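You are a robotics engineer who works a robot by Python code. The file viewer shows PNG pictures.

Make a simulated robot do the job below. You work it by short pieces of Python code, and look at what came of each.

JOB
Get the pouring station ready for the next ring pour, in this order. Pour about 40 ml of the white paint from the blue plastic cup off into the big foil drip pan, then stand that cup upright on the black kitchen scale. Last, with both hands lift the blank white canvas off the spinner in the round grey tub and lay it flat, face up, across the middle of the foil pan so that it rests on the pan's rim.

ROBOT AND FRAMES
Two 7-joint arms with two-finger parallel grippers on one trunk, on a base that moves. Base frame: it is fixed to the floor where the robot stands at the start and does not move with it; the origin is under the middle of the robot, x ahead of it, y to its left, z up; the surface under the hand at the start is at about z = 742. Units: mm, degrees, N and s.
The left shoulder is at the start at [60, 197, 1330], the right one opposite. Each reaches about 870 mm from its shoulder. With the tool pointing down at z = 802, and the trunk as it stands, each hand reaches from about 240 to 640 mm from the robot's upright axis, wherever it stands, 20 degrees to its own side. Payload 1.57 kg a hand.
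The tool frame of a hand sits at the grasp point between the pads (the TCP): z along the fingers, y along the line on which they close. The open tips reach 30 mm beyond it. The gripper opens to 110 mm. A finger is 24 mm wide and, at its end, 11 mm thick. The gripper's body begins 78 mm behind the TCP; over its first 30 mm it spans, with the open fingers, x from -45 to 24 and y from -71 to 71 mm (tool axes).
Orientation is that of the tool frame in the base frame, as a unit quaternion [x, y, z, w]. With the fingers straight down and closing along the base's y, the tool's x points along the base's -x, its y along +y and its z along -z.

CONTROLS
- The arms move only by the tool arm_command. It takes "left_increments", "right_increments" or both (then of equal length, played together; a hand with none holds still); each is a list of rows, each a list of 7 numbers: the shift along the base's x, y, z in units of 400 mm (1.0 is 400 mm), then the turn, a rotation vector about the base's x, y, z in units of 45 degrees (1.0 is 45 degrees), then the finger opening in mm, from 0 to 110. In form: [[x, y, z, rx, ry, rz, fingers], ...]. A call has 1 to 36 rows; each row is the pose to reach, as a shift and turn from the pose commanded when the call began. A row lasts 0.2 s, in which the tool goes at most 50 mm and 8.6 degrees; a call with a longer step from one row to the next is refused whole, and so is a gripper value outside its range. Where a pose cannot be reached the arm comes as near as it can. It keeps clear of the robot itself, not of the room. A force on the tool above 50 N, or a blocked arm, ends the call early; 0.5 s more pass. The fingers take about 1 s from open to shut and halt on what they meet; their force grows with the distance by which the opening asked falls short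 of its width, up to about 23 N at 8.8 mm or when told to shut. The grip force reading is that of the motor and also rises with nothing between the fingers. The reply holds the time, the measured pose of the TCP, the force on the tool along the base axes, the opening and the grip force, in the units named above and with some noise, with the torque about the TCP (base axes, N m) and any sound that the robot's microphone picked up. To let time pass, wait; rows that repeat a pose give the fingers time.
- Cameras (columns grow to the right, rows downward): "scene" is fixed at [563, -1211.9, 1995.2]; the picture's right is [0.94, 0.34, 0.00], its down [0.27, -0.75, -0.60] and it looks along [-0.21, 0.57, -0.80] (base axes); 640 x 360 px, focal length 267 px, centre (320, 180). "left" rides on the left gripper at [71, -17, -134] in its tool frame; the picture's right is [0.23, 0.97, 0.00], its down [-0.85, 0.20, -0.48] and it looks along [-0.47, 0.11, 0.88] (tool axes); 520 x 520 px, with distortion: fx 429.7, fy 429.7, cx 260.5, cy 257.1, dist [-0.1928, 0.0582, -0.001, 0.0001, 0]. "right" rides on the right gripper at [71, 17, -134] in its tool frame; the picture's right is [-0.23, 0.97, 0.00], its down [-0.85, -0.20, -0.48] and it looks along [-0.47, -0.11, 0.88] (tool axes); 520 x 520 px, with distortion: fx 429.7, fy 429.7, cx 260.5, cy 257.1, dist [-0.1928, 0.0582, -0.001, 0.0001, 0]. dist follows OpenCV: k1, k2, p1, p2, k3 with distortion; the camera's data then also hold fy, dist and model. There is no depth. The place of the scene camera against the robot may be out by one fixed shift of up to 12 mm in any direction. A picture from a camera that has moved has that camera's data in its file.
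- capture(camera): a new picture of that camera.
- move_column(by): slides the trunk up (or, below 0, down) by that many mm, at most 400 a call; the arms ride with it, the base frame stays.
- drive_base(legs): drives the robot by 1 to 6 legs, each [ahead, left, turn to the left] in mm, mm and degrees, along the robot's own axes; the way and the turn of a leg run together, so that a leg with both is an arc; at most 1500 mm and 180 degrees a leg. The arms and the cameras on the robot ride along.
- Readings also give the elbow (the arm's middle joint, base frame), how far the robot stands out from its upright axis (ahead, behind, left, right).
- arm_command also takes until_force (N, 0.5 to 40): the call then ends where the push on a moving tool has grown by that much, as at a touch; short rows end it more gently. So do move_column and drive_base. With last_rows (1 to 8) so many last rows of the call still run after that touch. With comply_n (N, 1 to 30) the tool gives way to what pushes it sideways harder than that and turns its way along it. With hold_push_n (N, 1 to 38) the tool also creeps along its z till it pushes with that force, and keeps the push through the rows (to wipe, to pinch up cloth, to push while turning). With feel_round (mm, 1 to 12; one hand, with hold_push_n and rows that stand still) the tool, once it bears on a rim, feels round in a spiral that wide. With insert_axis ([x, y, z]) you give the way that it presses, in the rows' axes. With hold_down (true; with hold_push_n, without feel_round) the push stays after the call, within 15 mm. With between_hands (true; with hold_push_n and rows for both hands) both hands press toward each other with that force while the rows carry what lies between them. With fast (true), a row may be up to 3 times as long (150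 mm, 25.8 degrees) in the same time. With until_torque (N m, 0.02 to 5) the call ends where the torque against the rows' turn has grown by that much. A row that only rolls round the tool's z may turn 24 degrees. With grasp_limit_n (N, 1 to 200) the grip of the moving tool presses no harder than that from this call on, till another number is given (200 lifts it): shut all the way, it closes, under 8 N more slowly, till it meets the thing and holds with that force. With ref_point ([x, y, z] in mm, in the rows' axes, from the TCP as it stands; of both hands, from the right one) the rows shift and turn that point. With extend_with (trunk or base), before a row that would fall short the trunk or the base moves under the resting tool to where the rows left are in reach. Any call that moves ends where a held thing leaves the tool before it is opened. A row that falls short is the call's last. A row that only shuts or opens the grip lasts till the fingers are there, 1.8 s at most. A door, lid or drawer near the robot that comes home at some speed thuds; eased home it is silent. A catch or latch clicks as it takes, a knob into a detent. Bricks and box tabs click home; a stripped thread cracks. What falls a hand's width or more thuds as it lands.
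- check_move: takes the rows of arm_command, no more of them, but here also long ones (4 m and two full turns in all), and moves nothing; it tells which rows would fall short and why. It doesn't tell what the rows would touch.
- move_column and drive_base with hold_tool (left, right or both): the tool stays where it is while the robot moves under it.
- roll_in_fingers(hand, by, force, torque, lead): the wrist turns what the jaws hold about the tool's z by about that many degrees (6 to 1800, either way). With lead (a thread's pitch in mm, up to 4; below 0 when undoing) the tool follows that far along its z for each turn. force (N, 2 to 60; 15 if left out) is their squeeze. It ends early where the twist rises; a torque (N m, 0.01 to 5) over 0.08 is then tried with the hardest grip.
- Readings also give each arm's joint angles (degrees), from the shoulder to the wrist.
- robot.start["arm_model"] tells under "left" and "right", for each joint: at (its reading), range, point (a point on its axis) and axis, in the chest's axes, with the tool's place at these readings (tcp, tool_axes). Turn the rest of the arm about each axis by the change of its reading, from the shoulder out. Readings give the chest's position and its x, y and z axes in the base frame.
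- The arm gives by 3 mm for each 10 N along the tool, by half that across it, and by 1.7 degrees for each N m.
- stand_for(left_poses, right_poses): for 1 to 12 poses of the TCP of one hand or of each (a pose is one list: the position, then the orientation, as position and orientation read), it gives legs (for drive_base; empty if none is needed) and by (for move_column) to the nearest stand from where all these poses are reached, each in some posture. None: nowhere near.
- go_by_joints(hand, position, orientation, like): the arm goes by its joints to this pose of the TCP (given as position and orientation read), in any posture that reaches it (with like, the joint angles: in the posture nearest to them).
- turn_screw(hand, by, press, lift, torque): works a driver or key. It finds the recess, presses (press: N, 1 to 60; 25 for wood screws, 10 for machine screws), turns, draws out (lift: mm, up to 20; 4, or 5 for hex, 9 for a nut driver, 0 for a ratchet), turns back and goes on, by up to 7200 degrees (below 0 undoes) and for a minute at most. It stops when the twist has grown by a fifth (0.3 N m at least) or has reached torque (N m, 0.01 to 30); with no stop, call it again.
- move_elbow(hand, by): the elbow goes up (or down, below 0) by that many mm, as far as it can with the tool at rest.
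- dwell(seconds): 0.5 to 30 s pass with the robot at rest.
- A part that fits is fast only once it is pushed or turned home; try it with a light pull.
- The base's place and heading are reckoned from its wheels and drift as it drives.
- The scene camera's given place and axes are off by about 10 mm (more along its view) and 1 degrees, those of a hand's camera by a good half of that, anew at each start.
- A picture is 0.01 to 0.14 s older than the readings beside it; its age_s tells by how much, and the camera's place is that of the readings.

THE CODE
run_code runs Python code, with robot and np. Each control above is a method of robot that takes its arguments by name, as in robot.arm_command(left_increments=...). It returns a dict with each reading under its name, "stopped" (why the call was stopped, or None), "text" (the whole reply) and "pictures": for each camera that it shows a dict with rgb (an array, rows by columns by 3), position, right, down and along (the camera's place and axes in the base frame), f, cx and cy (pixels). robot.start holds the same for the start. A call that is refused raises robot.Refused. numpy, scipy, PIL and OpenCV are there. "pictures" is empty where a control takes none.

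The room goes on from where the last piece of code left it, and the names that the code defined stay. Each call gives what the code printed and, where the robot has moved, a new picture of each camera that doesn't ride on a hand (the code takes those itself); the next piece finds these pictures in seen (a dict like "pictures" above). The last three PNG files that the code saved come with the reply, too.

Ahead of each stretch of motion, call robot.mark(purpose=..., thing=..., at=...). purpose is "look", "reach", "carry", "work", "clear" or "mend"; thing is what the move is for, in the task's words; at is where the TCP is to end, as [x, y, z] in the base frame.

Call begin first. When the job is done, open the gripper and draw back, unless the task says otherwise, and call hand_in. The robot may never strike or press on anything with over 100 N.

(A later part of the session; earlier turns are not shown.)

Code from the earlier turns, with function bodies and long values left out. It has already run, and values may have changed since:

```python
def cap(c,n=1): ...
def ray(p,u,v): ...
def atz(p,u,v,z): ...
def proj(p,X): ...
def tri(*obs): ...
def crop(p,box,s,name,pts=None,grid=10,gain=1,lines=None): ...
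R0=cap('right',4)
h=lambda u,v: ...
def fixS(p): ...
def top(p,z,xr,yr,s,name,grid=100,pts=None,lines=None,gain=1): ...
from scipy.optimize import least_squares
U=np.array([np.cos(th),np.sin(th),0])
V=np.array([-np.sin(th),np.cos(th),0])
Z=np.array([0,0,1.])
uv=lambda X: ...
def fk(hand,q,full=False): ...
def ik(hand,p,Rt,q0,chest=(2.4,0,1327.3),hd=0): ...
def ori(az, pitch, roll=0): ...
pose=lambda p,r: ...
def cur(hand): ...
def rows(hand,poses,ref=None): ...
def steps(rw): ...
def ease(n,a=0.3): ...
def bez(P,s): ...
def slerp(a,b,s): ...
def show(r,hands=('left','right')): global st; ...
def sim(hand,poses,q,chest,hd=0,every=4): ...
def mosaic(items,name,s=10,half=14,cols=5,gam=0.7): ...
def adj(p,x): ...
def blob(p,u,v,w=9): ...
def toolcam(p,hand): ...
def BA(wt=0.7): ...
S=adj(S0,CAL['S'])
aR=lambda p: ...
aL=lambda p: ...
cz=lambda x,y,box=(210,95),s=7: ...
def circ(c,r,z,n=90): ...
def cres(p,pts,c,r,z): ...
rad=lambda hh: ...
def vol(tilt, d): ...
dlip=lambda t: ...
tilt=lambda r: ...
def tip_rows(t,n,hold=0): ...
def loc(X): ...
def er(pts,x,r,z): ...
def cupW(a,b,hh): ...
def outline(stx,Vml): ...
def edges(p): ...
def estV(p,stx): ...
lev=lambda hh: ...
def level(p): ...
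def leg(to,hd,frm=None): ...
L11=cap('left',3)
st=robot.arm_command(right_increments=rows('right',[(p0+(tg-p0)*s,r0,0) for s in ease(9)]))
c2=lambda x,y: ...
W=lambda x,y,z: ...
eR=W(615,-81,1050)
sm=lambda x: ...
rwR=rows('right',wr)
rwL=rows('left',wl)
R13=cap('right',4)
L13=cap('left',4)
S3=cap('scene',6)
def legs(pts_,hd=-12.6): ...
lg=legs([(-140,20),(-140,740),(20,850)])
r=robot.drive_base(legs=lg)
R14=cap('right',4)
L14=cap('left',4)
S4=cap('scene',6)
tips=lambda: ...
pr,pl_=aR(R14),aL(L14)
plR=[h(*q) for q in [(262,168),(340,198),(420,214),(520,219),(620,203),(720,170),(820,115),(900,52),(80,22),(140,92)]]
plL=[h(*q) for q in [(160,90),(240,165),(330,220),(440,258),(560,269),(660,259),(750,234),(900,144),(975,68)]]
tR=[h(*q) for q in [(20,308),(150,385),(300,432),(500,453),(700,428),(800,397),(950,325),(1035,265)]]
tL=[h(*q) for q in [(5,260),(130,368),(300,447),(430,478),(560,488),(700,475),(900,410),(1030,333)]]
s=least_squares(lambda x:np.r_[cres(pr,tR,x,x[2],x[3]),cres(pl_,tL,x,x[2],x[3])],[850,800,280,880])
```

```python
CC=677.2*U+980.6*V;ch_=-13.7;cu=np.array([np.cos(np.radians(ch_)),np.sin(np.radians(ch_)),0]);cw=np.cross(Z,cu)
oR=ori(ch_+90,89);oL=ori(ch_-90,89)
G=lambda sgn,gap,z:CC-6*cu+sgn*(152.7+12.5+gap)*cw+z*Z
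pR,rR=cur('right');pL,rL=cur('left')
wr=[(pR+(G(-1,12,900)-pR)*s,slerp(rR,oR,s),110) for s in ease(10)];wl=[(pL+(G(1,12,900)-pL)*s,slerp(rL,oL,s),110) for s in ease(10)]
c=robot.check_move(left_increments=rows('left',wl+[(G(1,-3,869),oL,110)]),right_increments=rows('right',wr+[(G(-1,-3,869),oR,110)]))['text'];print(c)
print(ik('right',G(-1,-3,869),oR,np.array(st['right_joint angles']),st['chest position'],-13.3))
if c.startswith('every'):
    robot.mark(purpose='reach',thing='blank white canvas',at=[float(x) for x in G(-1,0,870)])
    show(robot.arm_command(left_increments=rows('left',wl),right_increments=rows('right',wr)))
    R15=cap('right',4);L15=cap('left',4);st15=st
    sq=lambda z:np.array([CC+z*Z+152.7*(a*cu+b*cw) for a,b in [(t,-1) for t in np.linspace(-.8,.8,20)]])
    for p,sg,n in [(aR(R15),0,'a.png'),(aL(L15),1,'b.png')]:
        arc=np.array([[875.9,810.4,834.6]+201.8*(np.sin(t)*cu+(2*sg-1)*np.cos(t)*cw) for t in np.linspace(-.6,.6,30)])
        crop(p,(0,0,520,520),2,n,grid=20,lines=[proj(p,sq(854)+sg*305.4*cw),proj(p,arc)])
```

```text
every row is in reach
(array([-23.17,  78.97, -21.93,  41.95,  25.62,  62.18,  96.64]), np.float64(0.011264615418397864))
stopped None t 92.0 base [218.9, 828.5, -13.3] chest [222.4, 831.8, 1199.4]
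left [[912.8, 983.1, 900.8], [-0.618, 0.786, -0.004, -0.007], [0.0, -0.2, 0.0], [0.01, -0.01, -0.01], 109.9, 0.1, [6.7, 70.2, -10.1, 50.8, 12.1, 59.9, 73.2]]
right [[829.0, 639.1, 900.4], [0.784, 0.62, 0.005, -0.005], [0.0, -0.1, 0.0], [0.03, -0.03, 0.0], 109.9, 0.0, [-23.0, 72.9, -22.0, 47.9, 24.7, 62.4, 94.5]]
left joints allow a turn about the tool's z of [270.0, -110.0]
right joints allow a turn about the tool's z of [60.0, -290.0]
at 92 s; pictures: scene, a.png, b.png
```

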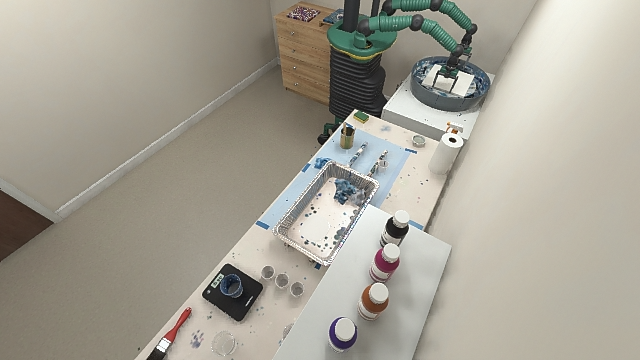

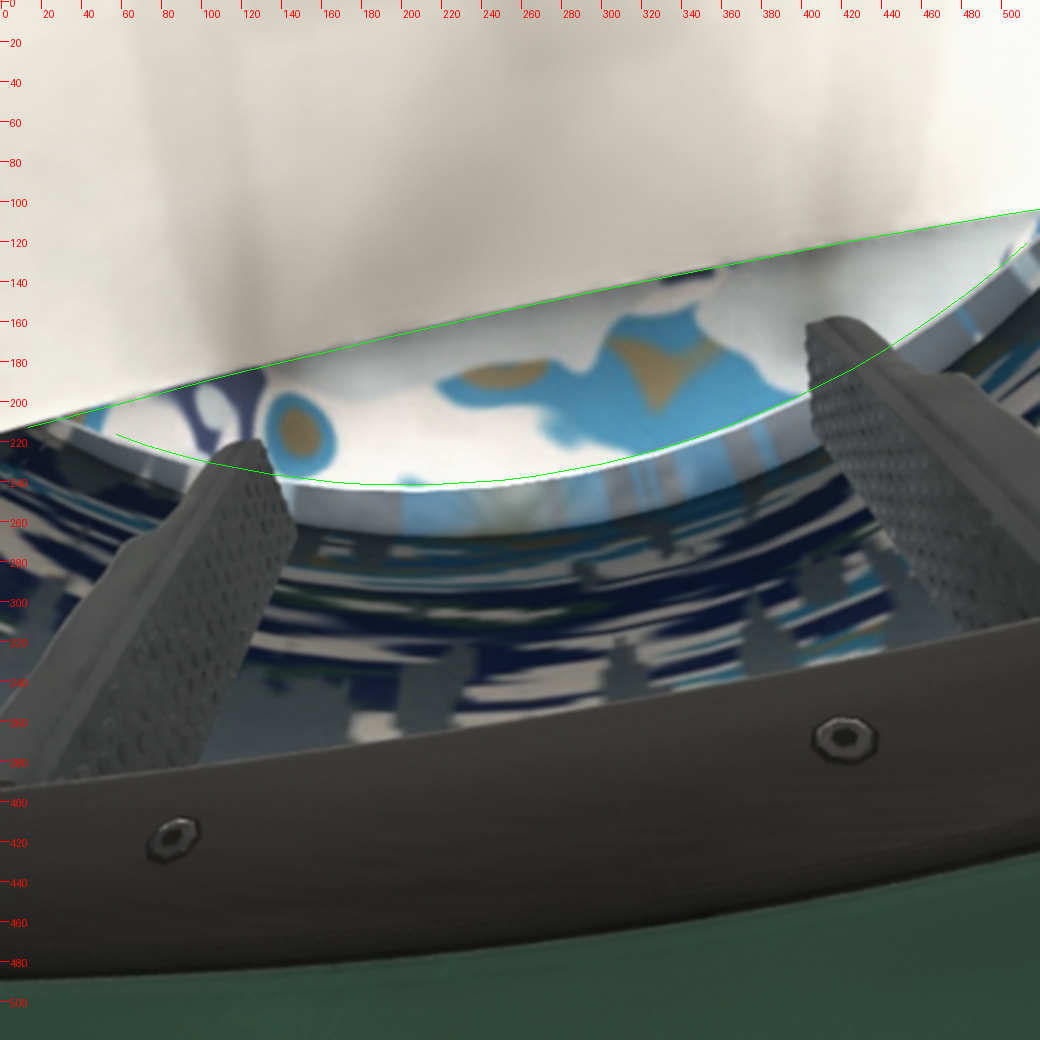

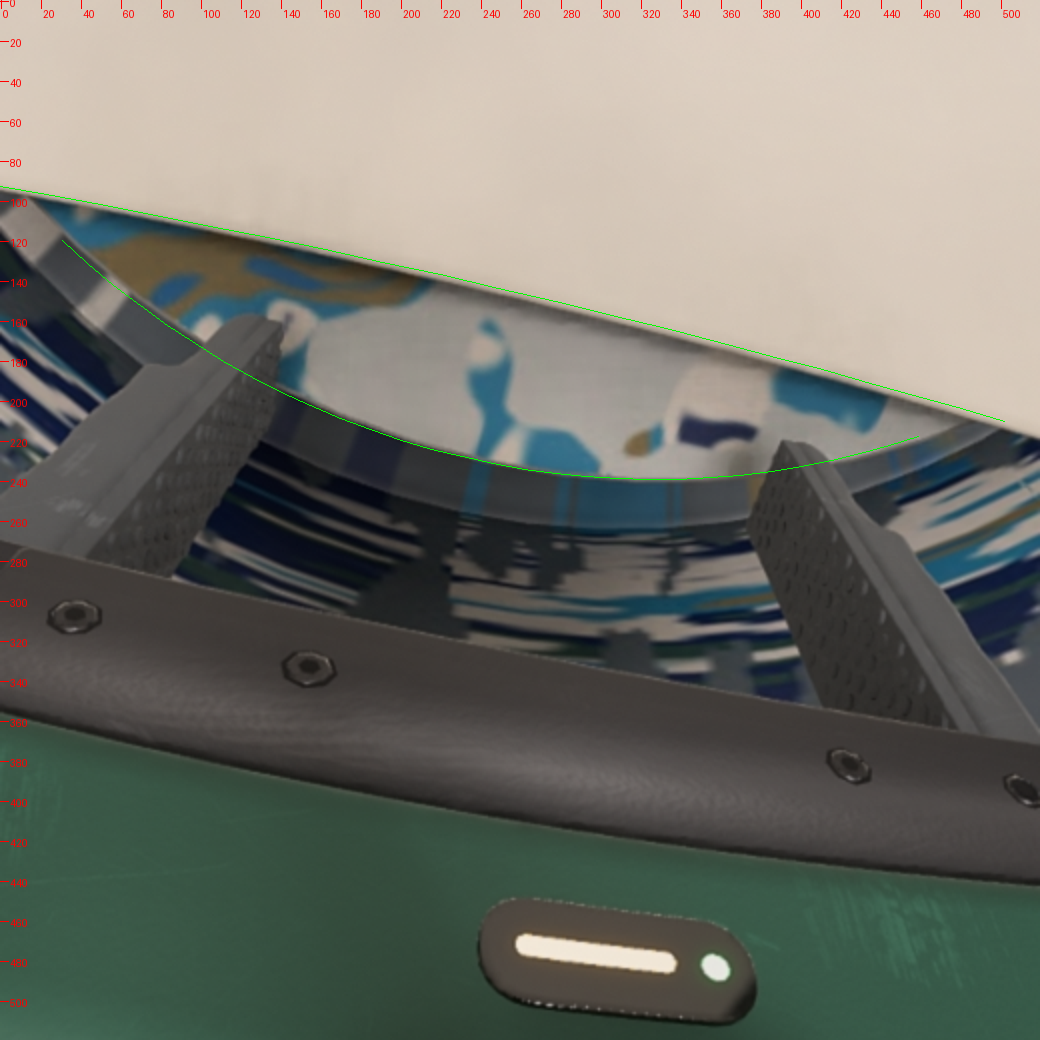

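```python
print(tri((aR(R14),*h(433,181)),(aR(R15),*h(299,432))),tri((aR(R14),*h(662,166)),(aR(R15),*h(657,414))),tri((aL(L14),*h(537,243)),(aL(L15),*h(637,444))),tri((aL(L14),*h(440,179)),(aL(L15),*h(485,348))))
pR,rR=cur('right');pL,rL=cur('left')
wr=[(pR+(G(-1,3,870)-pR)*s,rR,110) for s in ease(6)];wl=[(pL+(G(1,3,870)-pL)*s,rL,110) for s in ease(6)]
r=robot.arm_command(left_increments=rows('left',wl),right_increments=rows('right',wr),until_force=5,grasp_limit_n=200);show(r)
print([( (cur(hh)[0]-CC)@cu,(cur(hh)[0]-CC)@cw) for hh in ('left','right')])
R16=cap('right',2);L16=cap('left',2)
crop(R16,(0,0,520,520),2,'a.png',grid=20);crop(L16,(0,0,520,520),2,'b.png',grid=20)
```

```text
(array([771.38, 654.14, 837.93]), [0.9, 0.9]) (array([851.27, 621.03, 839.58]), [1.0, 1.0]) (array([883.02, 999.39, 840.85]), [0.3, 0.3]) (array([921.04, 973.17, 843.6 ]), [0.3, 0.3])
stopped stopped in row 6 (left hand): the force on the tool changed by as much as was asked; the commanded pose now lies on the row's line, as far along as the tool got t 94.3 base [218.8, 828.5, -13.3] chest [222.6, 831.0, 1198.6]
left [[908.7, 972.8, 872.6], [-0.618, 0.786, -0.005, -0.007], [0.4, -0.7, -0.9], [0.01, -0.01, 0.02], 109.9, 0.0, [5.9, 73.3, -9.9, 50.0, 12.4, 57.5, 74.1]]
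right [[828.2, 645.0, 871.3], [0.784, 0.62, 0.005, -0.003], [-0.1, -0.3, 1.7], [-0.03, -0.02, -0.02], 109.9, 0.1, [-23.2, 76.5, -21.5, 46.0, 24.9, 60.5, 95.4]]
left joints allow a turn about the tool's z of [270.0, -110.0]
right joints allow a turn about the tool's z of [50.0, -290.0]
stopped in row 6 (left hand) the force on the tool changed by as much as was asked; the commanded pose now lies on the row's line, as far along as the tool got
[(np.float64(-5.799651382414534), np.float64(166.91801196398356)), (np.float64(-6.373811261915256), np.float64(-170.6212603295271))]
at 94 s; pictures: scene, a.png, b.png
```

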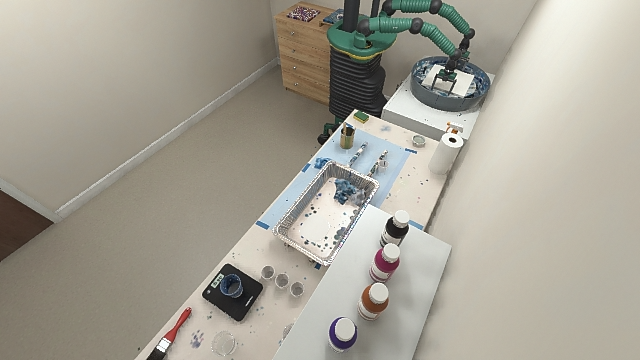

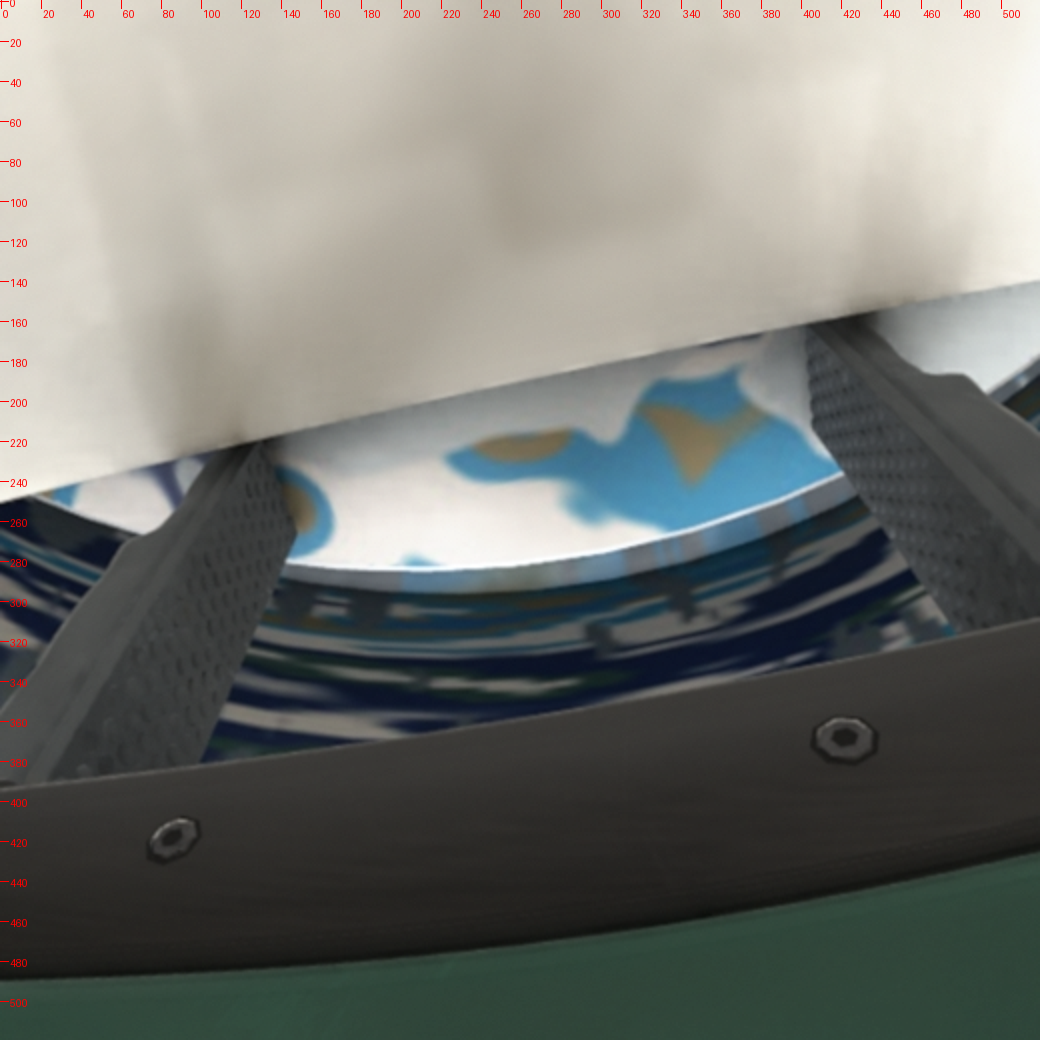

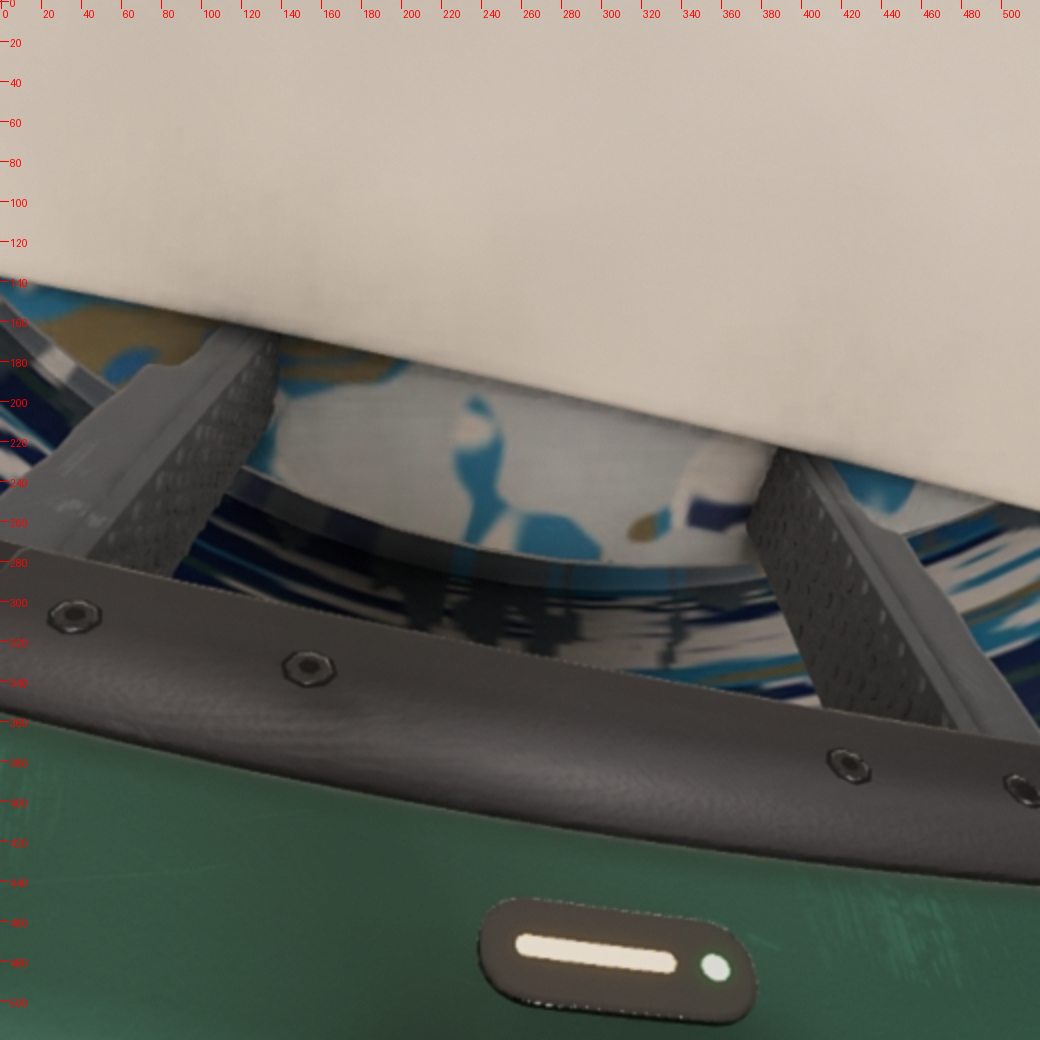

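```python
PANC=472*U-433*V
robot.mark(purpose='carry',thing='blank white canvas onto the rim of the foil pan',at=[float(x) for x in PANC-165*V+872*Z])
def mid(): return [float(x) for x in (cur('left')[0]-cur('right')[0])/2]
rw=[[0,0,1.2/400,0,0,0,110]]*6
r=robot.arm_command(left_increments=rw,right_increments=rw,between_hands=True,hold_push_n=15,ref_point=mid());show(r);print(r['text'][:600])
print([( (cur(hh)[0]-CC)@cu,(cur(hh)[0]-CC)@cw) for hh in ('left','right')])
R17=cap('right',2);L17=cap('left',2);st17=st
crop(R17,(0,0,520,520),2,'a.png',grid=20);crop(L17,(0,0,520,520),2,'b.png',grid=20)
```

```text
stopped None t 95.6 base [218.9, 828.5, -13.3] chest [222.1, 833.2, 1199.0]
left [[907.5, 969.0, 873.0], [-0.619, 0.786, 0.0, -0.001], [4.8, 16.0, -0.6], [0.28, -0.14, 0.01], 109.9, 0.0, [4.7, 72.4, -10.5, 51.9, 11.9, 56.4, 75.1]]
right [[829.6, 650.0, 872.3], [0.786, 0.619, -0.001, -0.002], [-2.2, -15.0, 1.0], [-0.3, 0.09, -0.02], 109.9, 0.0, [-23.7, 77.0, -21.8, 44.6, 24.5, 61.6, 96.7]]
left_mean force [4.13, 14.41, 0.11]
right_mean force [-2.68, -13.5, 1.01]
left joints allow a turn about the tool's z of [270.0, -110.0]
right joints allow a turn about the tool's z of [40.0, -290.0]
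time_s: 95.6
left_position: [907.5, 969.0, 873.0]
left_orientation: [-0.619, 0.786, 0.0, -0.001]
left_force: [4.8, 16.0, -0.6]
left_mean force: [4.13, 14.41, 0.11]
left_wrist_torque: [0.28, -0.14, 0.01]
left_opening: 109.9
left_finger_force: 0.0
left_joint angles: [4.7, 72.4, -10.5, 51.9, 11.9, 56.4, 75.1]
left_elbow: [628.0, 968.8, 1260.3]
right_position: [829.6, 650.0, 872.3]
right_orientation: [0.786, 0.619, -0.001, -0.002]
right_force: [-2.2, -15.0, 1.0]
right_mean force: [-2.68, -13.5, 1.01]
right_wrist_torque: [-0.3, 0.09, -0.02]
right_opening: 109.9
right_finger_force: 0.0
right_joint a
[(np.float64(-6.065525371362412), np.float64(162.9419195327138)), (np.float64(-6.197833224246667), np.float64(-165.431941325047))]
at 96 s; pictures: scene, a.png, b.png
```

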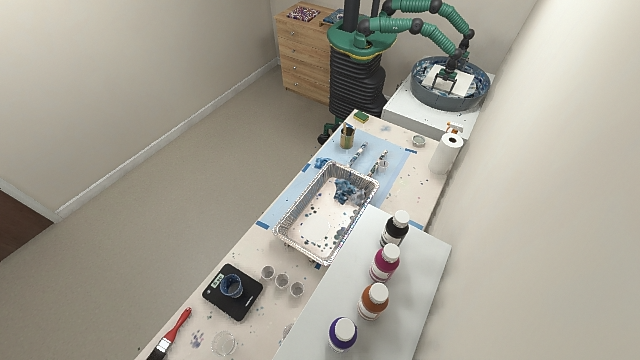

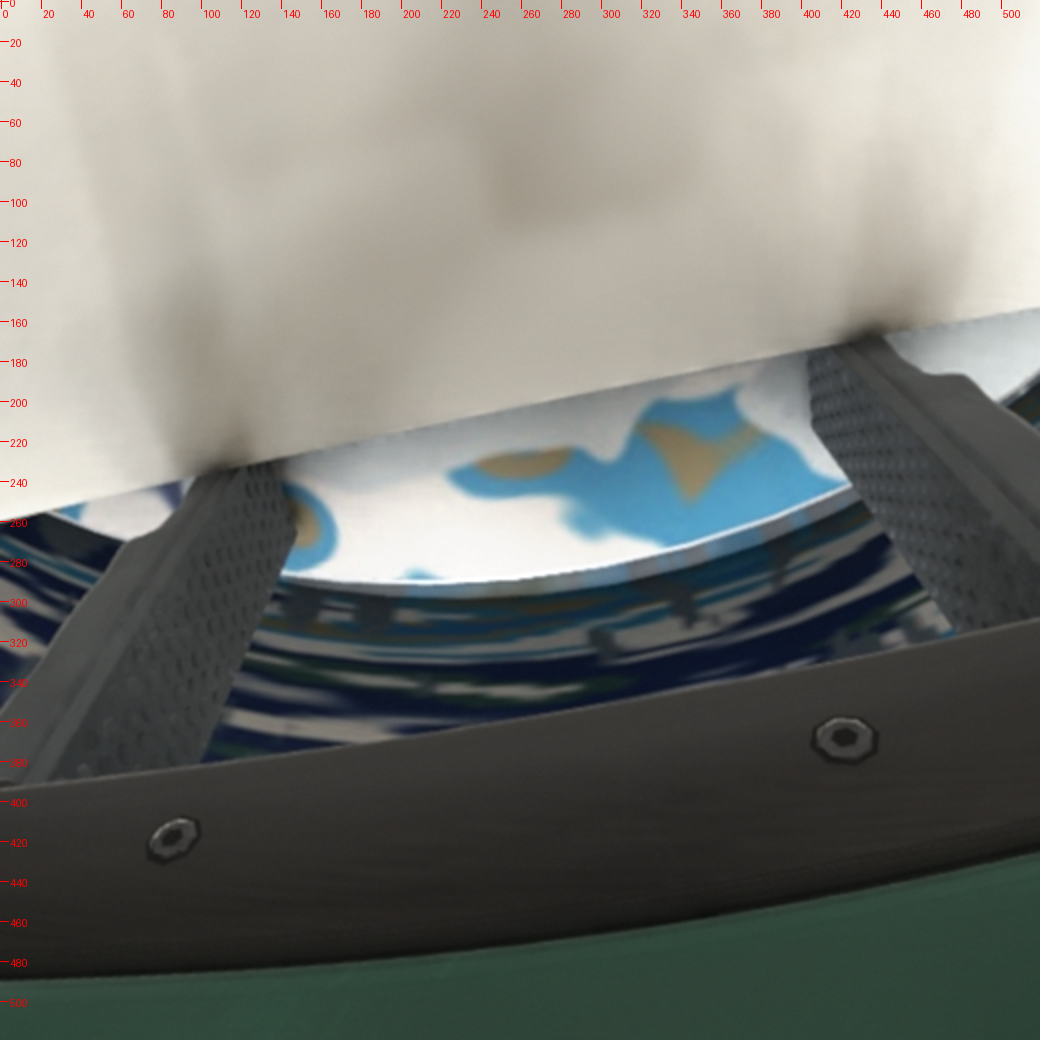

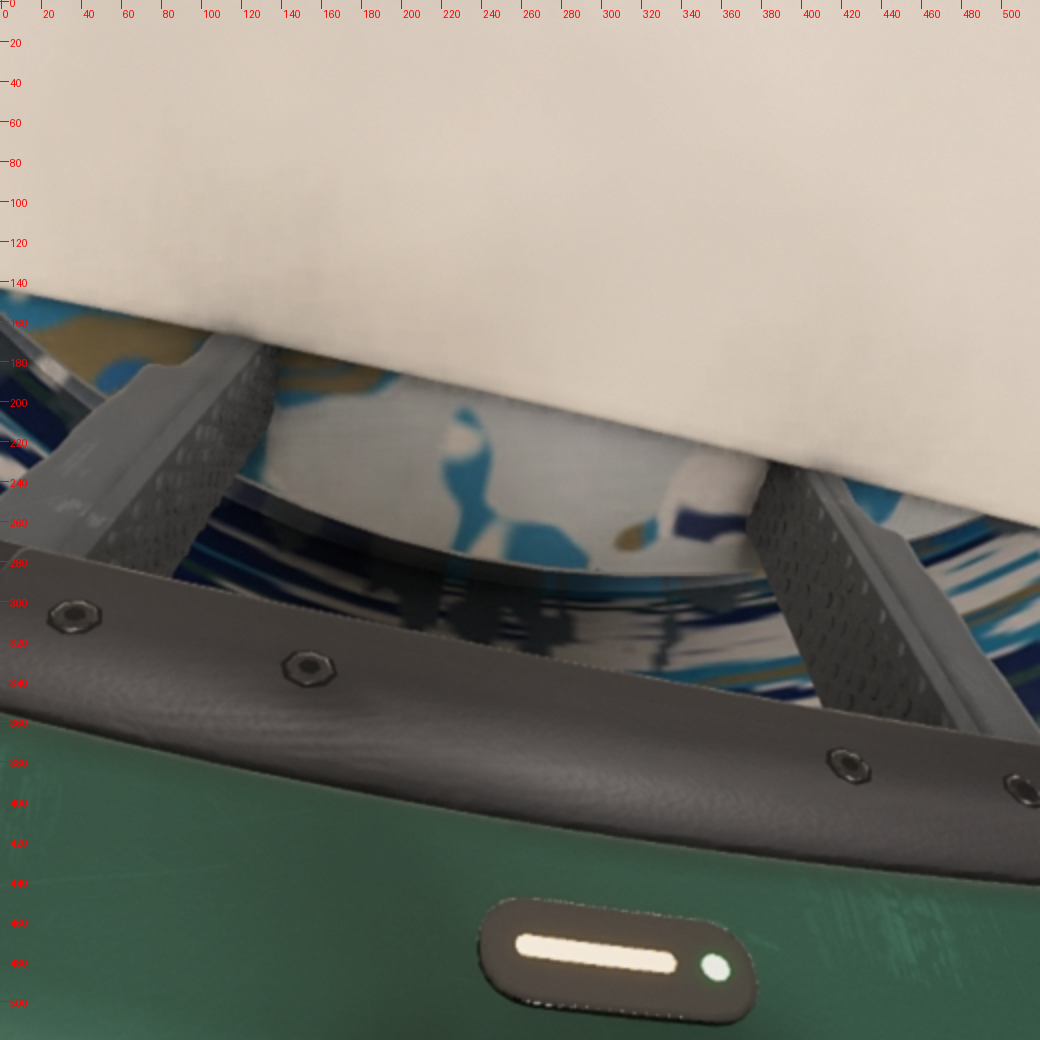

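```python
rw=[[float(x) for x in np.r_[(125*s*Z-45*s*s*cu)/400,0,0,0,110]] for s in ease(16,.35)]
r=robot.arm_command(left_increments=rw,right_increments=rw,between_hands=True,hold_push_n=16,ref_point=mid());show(r)
print([( (cur(hh)[0]-CC)@cu,(cur(hh)[0]-CC)@cw) for hh in ('left','right')])
R18=cap('right',2);L18=cap('left',2);st18=st
crop(R18,(0,0,520,520),2,'a.png',grid=20);crop(L18,(0,0,520,520),2,'b.png',grid=20)
crop(cap('scene',3),(330,0,510,150),6,'c.png')
```

```text
stopped None t 99.3 base [218.9, 828.5, -13.3] chest [221.9, 833.0, 1199.0]
left [[863.3, 979.1, 996.6], [-0.619, 0.786, 0.001, 0.0], [3.1, 15.8, -0.6], [0.34, -0.09, -0.06], 109.9, 0.1, [3.0, 49.5, -12.0, 73.2, 10.6, 58.3, 73.2]]
right [[786.1, 661.5, 996.8], [0.786, 0.619, -0.001, -0.002], [-3.9, -15.6, -1.2], [-0.25, 0.05, 0.03], 109.9, 0.2, [-29.9, 53.7, -23.7, 68.2, 21.6, 62.2, 95.3]]
left joints allow a turn about the tool's z of [280.0, -120.0]
right joints allow a turn about the tool's z of [0.0, -300.0]
[(np.float64(-51.40006175052117), np.float64(162.2863195885897)), (np.float64(-51.18385862389889), np.float64(-164.5615857989285))]
at 99 s; pictures: scene, a.png, b.png, c.png
```

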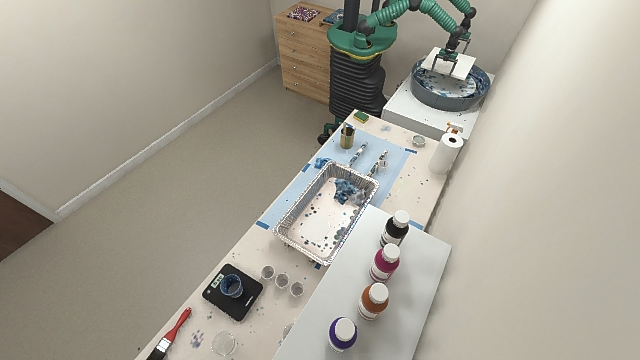

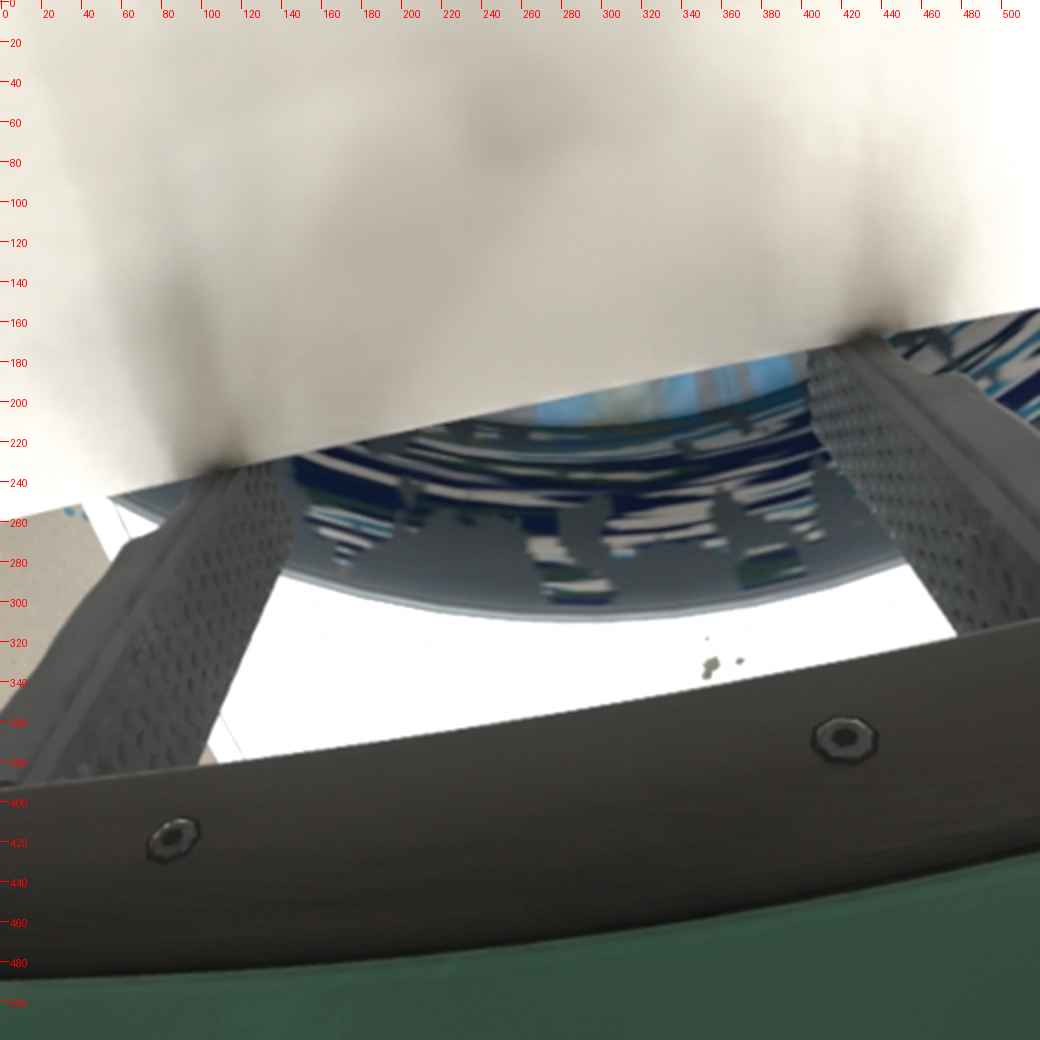

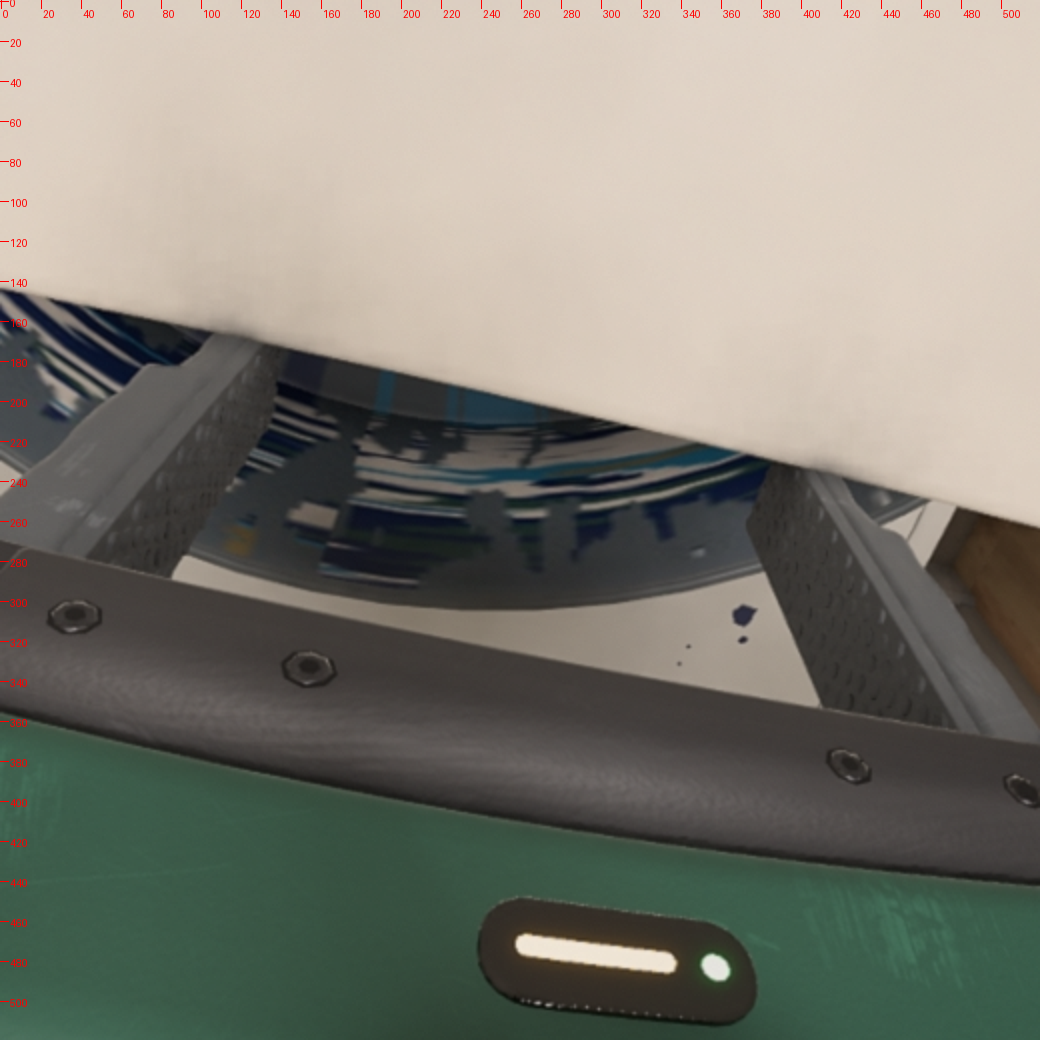

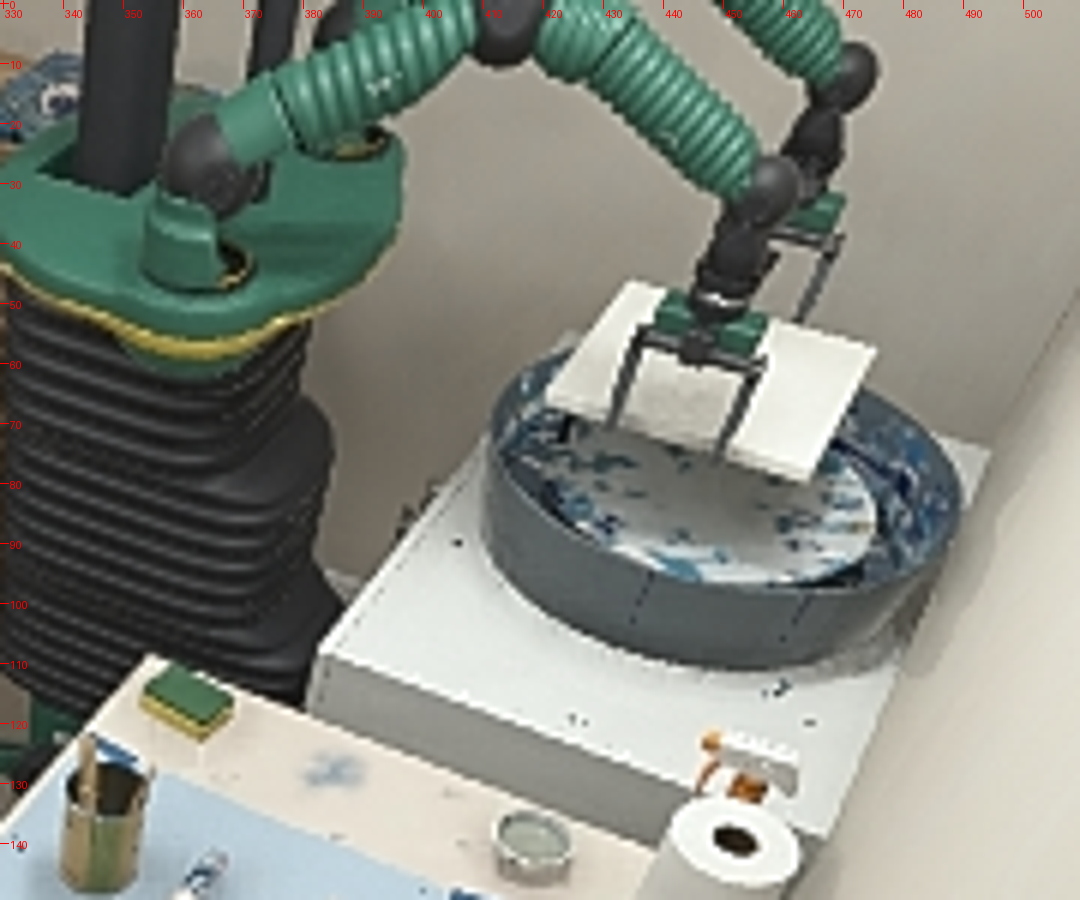

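```python
p=aR(R0)
print(tri((p,29,298),(S,339.7,244.5)),tri((p,334,86),(S,333.3,162.3)),tri((aL(L11),183,60),(p,334,86)),tri((aL(L11),161,269),(aL(L13),369,45)))
for z in [845]:
    print(z,[uv(atz(p,*q,z))[:2] for q in [(0,61),(100,54),(280,49.5),(30,303),(130,306),(300,307),(352,140),(340,260),(120,71.5),(270,69),(170,294)]])
    print([uv(atz(S,*q,z))[:2] for q in [(280,219),(316,175.5),(374,194),(334,257),(291,245),(318,262),(355,170.3)]])
t=14*U+838*V;f=[t[0],t[1],-12.1];lg=[]
for u,v in [(-130,745),(-126,-564)]:
    t=u*U+v*V;lg.append(leg(t,-12.7,f));f=[t[0],t[1],-12.7]
print(lg)
r=robot.drive_base(legs=lg);show(r);print(uv(np.r_[r['robot x, y, heading'][:2],0]),uv(cur('right')[0]),uv(cur('left')[0]))
R19=cap('right',4);L19=cap('left',4);st19=st;S5=cap('scene',6)
crop(R19,(0,0,520,520),2,'a.png',grid=20);crop(L19,(0,0,520,520),2,'b.png',grid=20)
crop(S5,(255,130,405,280),8,'c.png',pts=proj(S,tips()))
```

```text
(array([ 481.3 , -705.43,  844.2 ]), [1.7, 1.7]) (array([ 305.68, -257.01,  853.52]), [1.3, 1.3]) (array([ 306.71, -259.47,  860.98]), [3.3, 3.3]) (array([ 463.08, -288.49,  844.09]), [1.7, 1.7])
845 [array([ 314.73, -542.05]), array([ 316.51, -427.  ]), array([ 318.17, -240.51]), array([ 630.01, -584.78]), array([ 632.59, -437.88]), array([ 634.2 , -209.29]), array([ 411.99, -160.24]), array([ 562.91, -161.98]), array([ 335.62, -407.45]), array([ 337.66, -250.6 ]), array([ 612.84, -380.47])]
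[array([ 318.64, -623.14]), array([ 320.8 , -307.73]), array([ 637.32, -249.67]), array([ 632.79, -646.41]), array([ 441.09, -701.98]), array([ 585.62, -702.63]), array([ 481.71, -162.7 ])]
[[-144.32441273938693, -92.49720225168939, -0.5999999999999996], [6.284628738614003, -1308.9910249660302, 0.0]]
stopped None t 138.9 base [-271.3, -536.7, -15.1] chest [-262.5, -531.4, 1198.6]
left [[382.3, -404.4, 997.0], [-0.604, 0.797, 0.001, 0.001], [4.1, 15.4, -1.8], [0.33, -0.15, -0.08], 109.9, 0.1, [3.0, 49.4, -12.0, 73.2, 10.5, 58.3, 73.2]]
right [[293.4, -721.6, 996.4], [0.797, 0.604, 0.0, -0.001], [-3.6, -15.5, -1.2], [-0.22, 0.12, 0.01], 109.9, 0.1, [-30.0, 53.6, -23.7, 68.4, 21.6, 62.2, 95.3]]
[-147.69 -582.96    0.  ] [ 443.75 -640.22  996.4 ] [ 461.31 -311.26  997.  ]
at 139 s; pictures: scene, a.png, b.png, c.png
```

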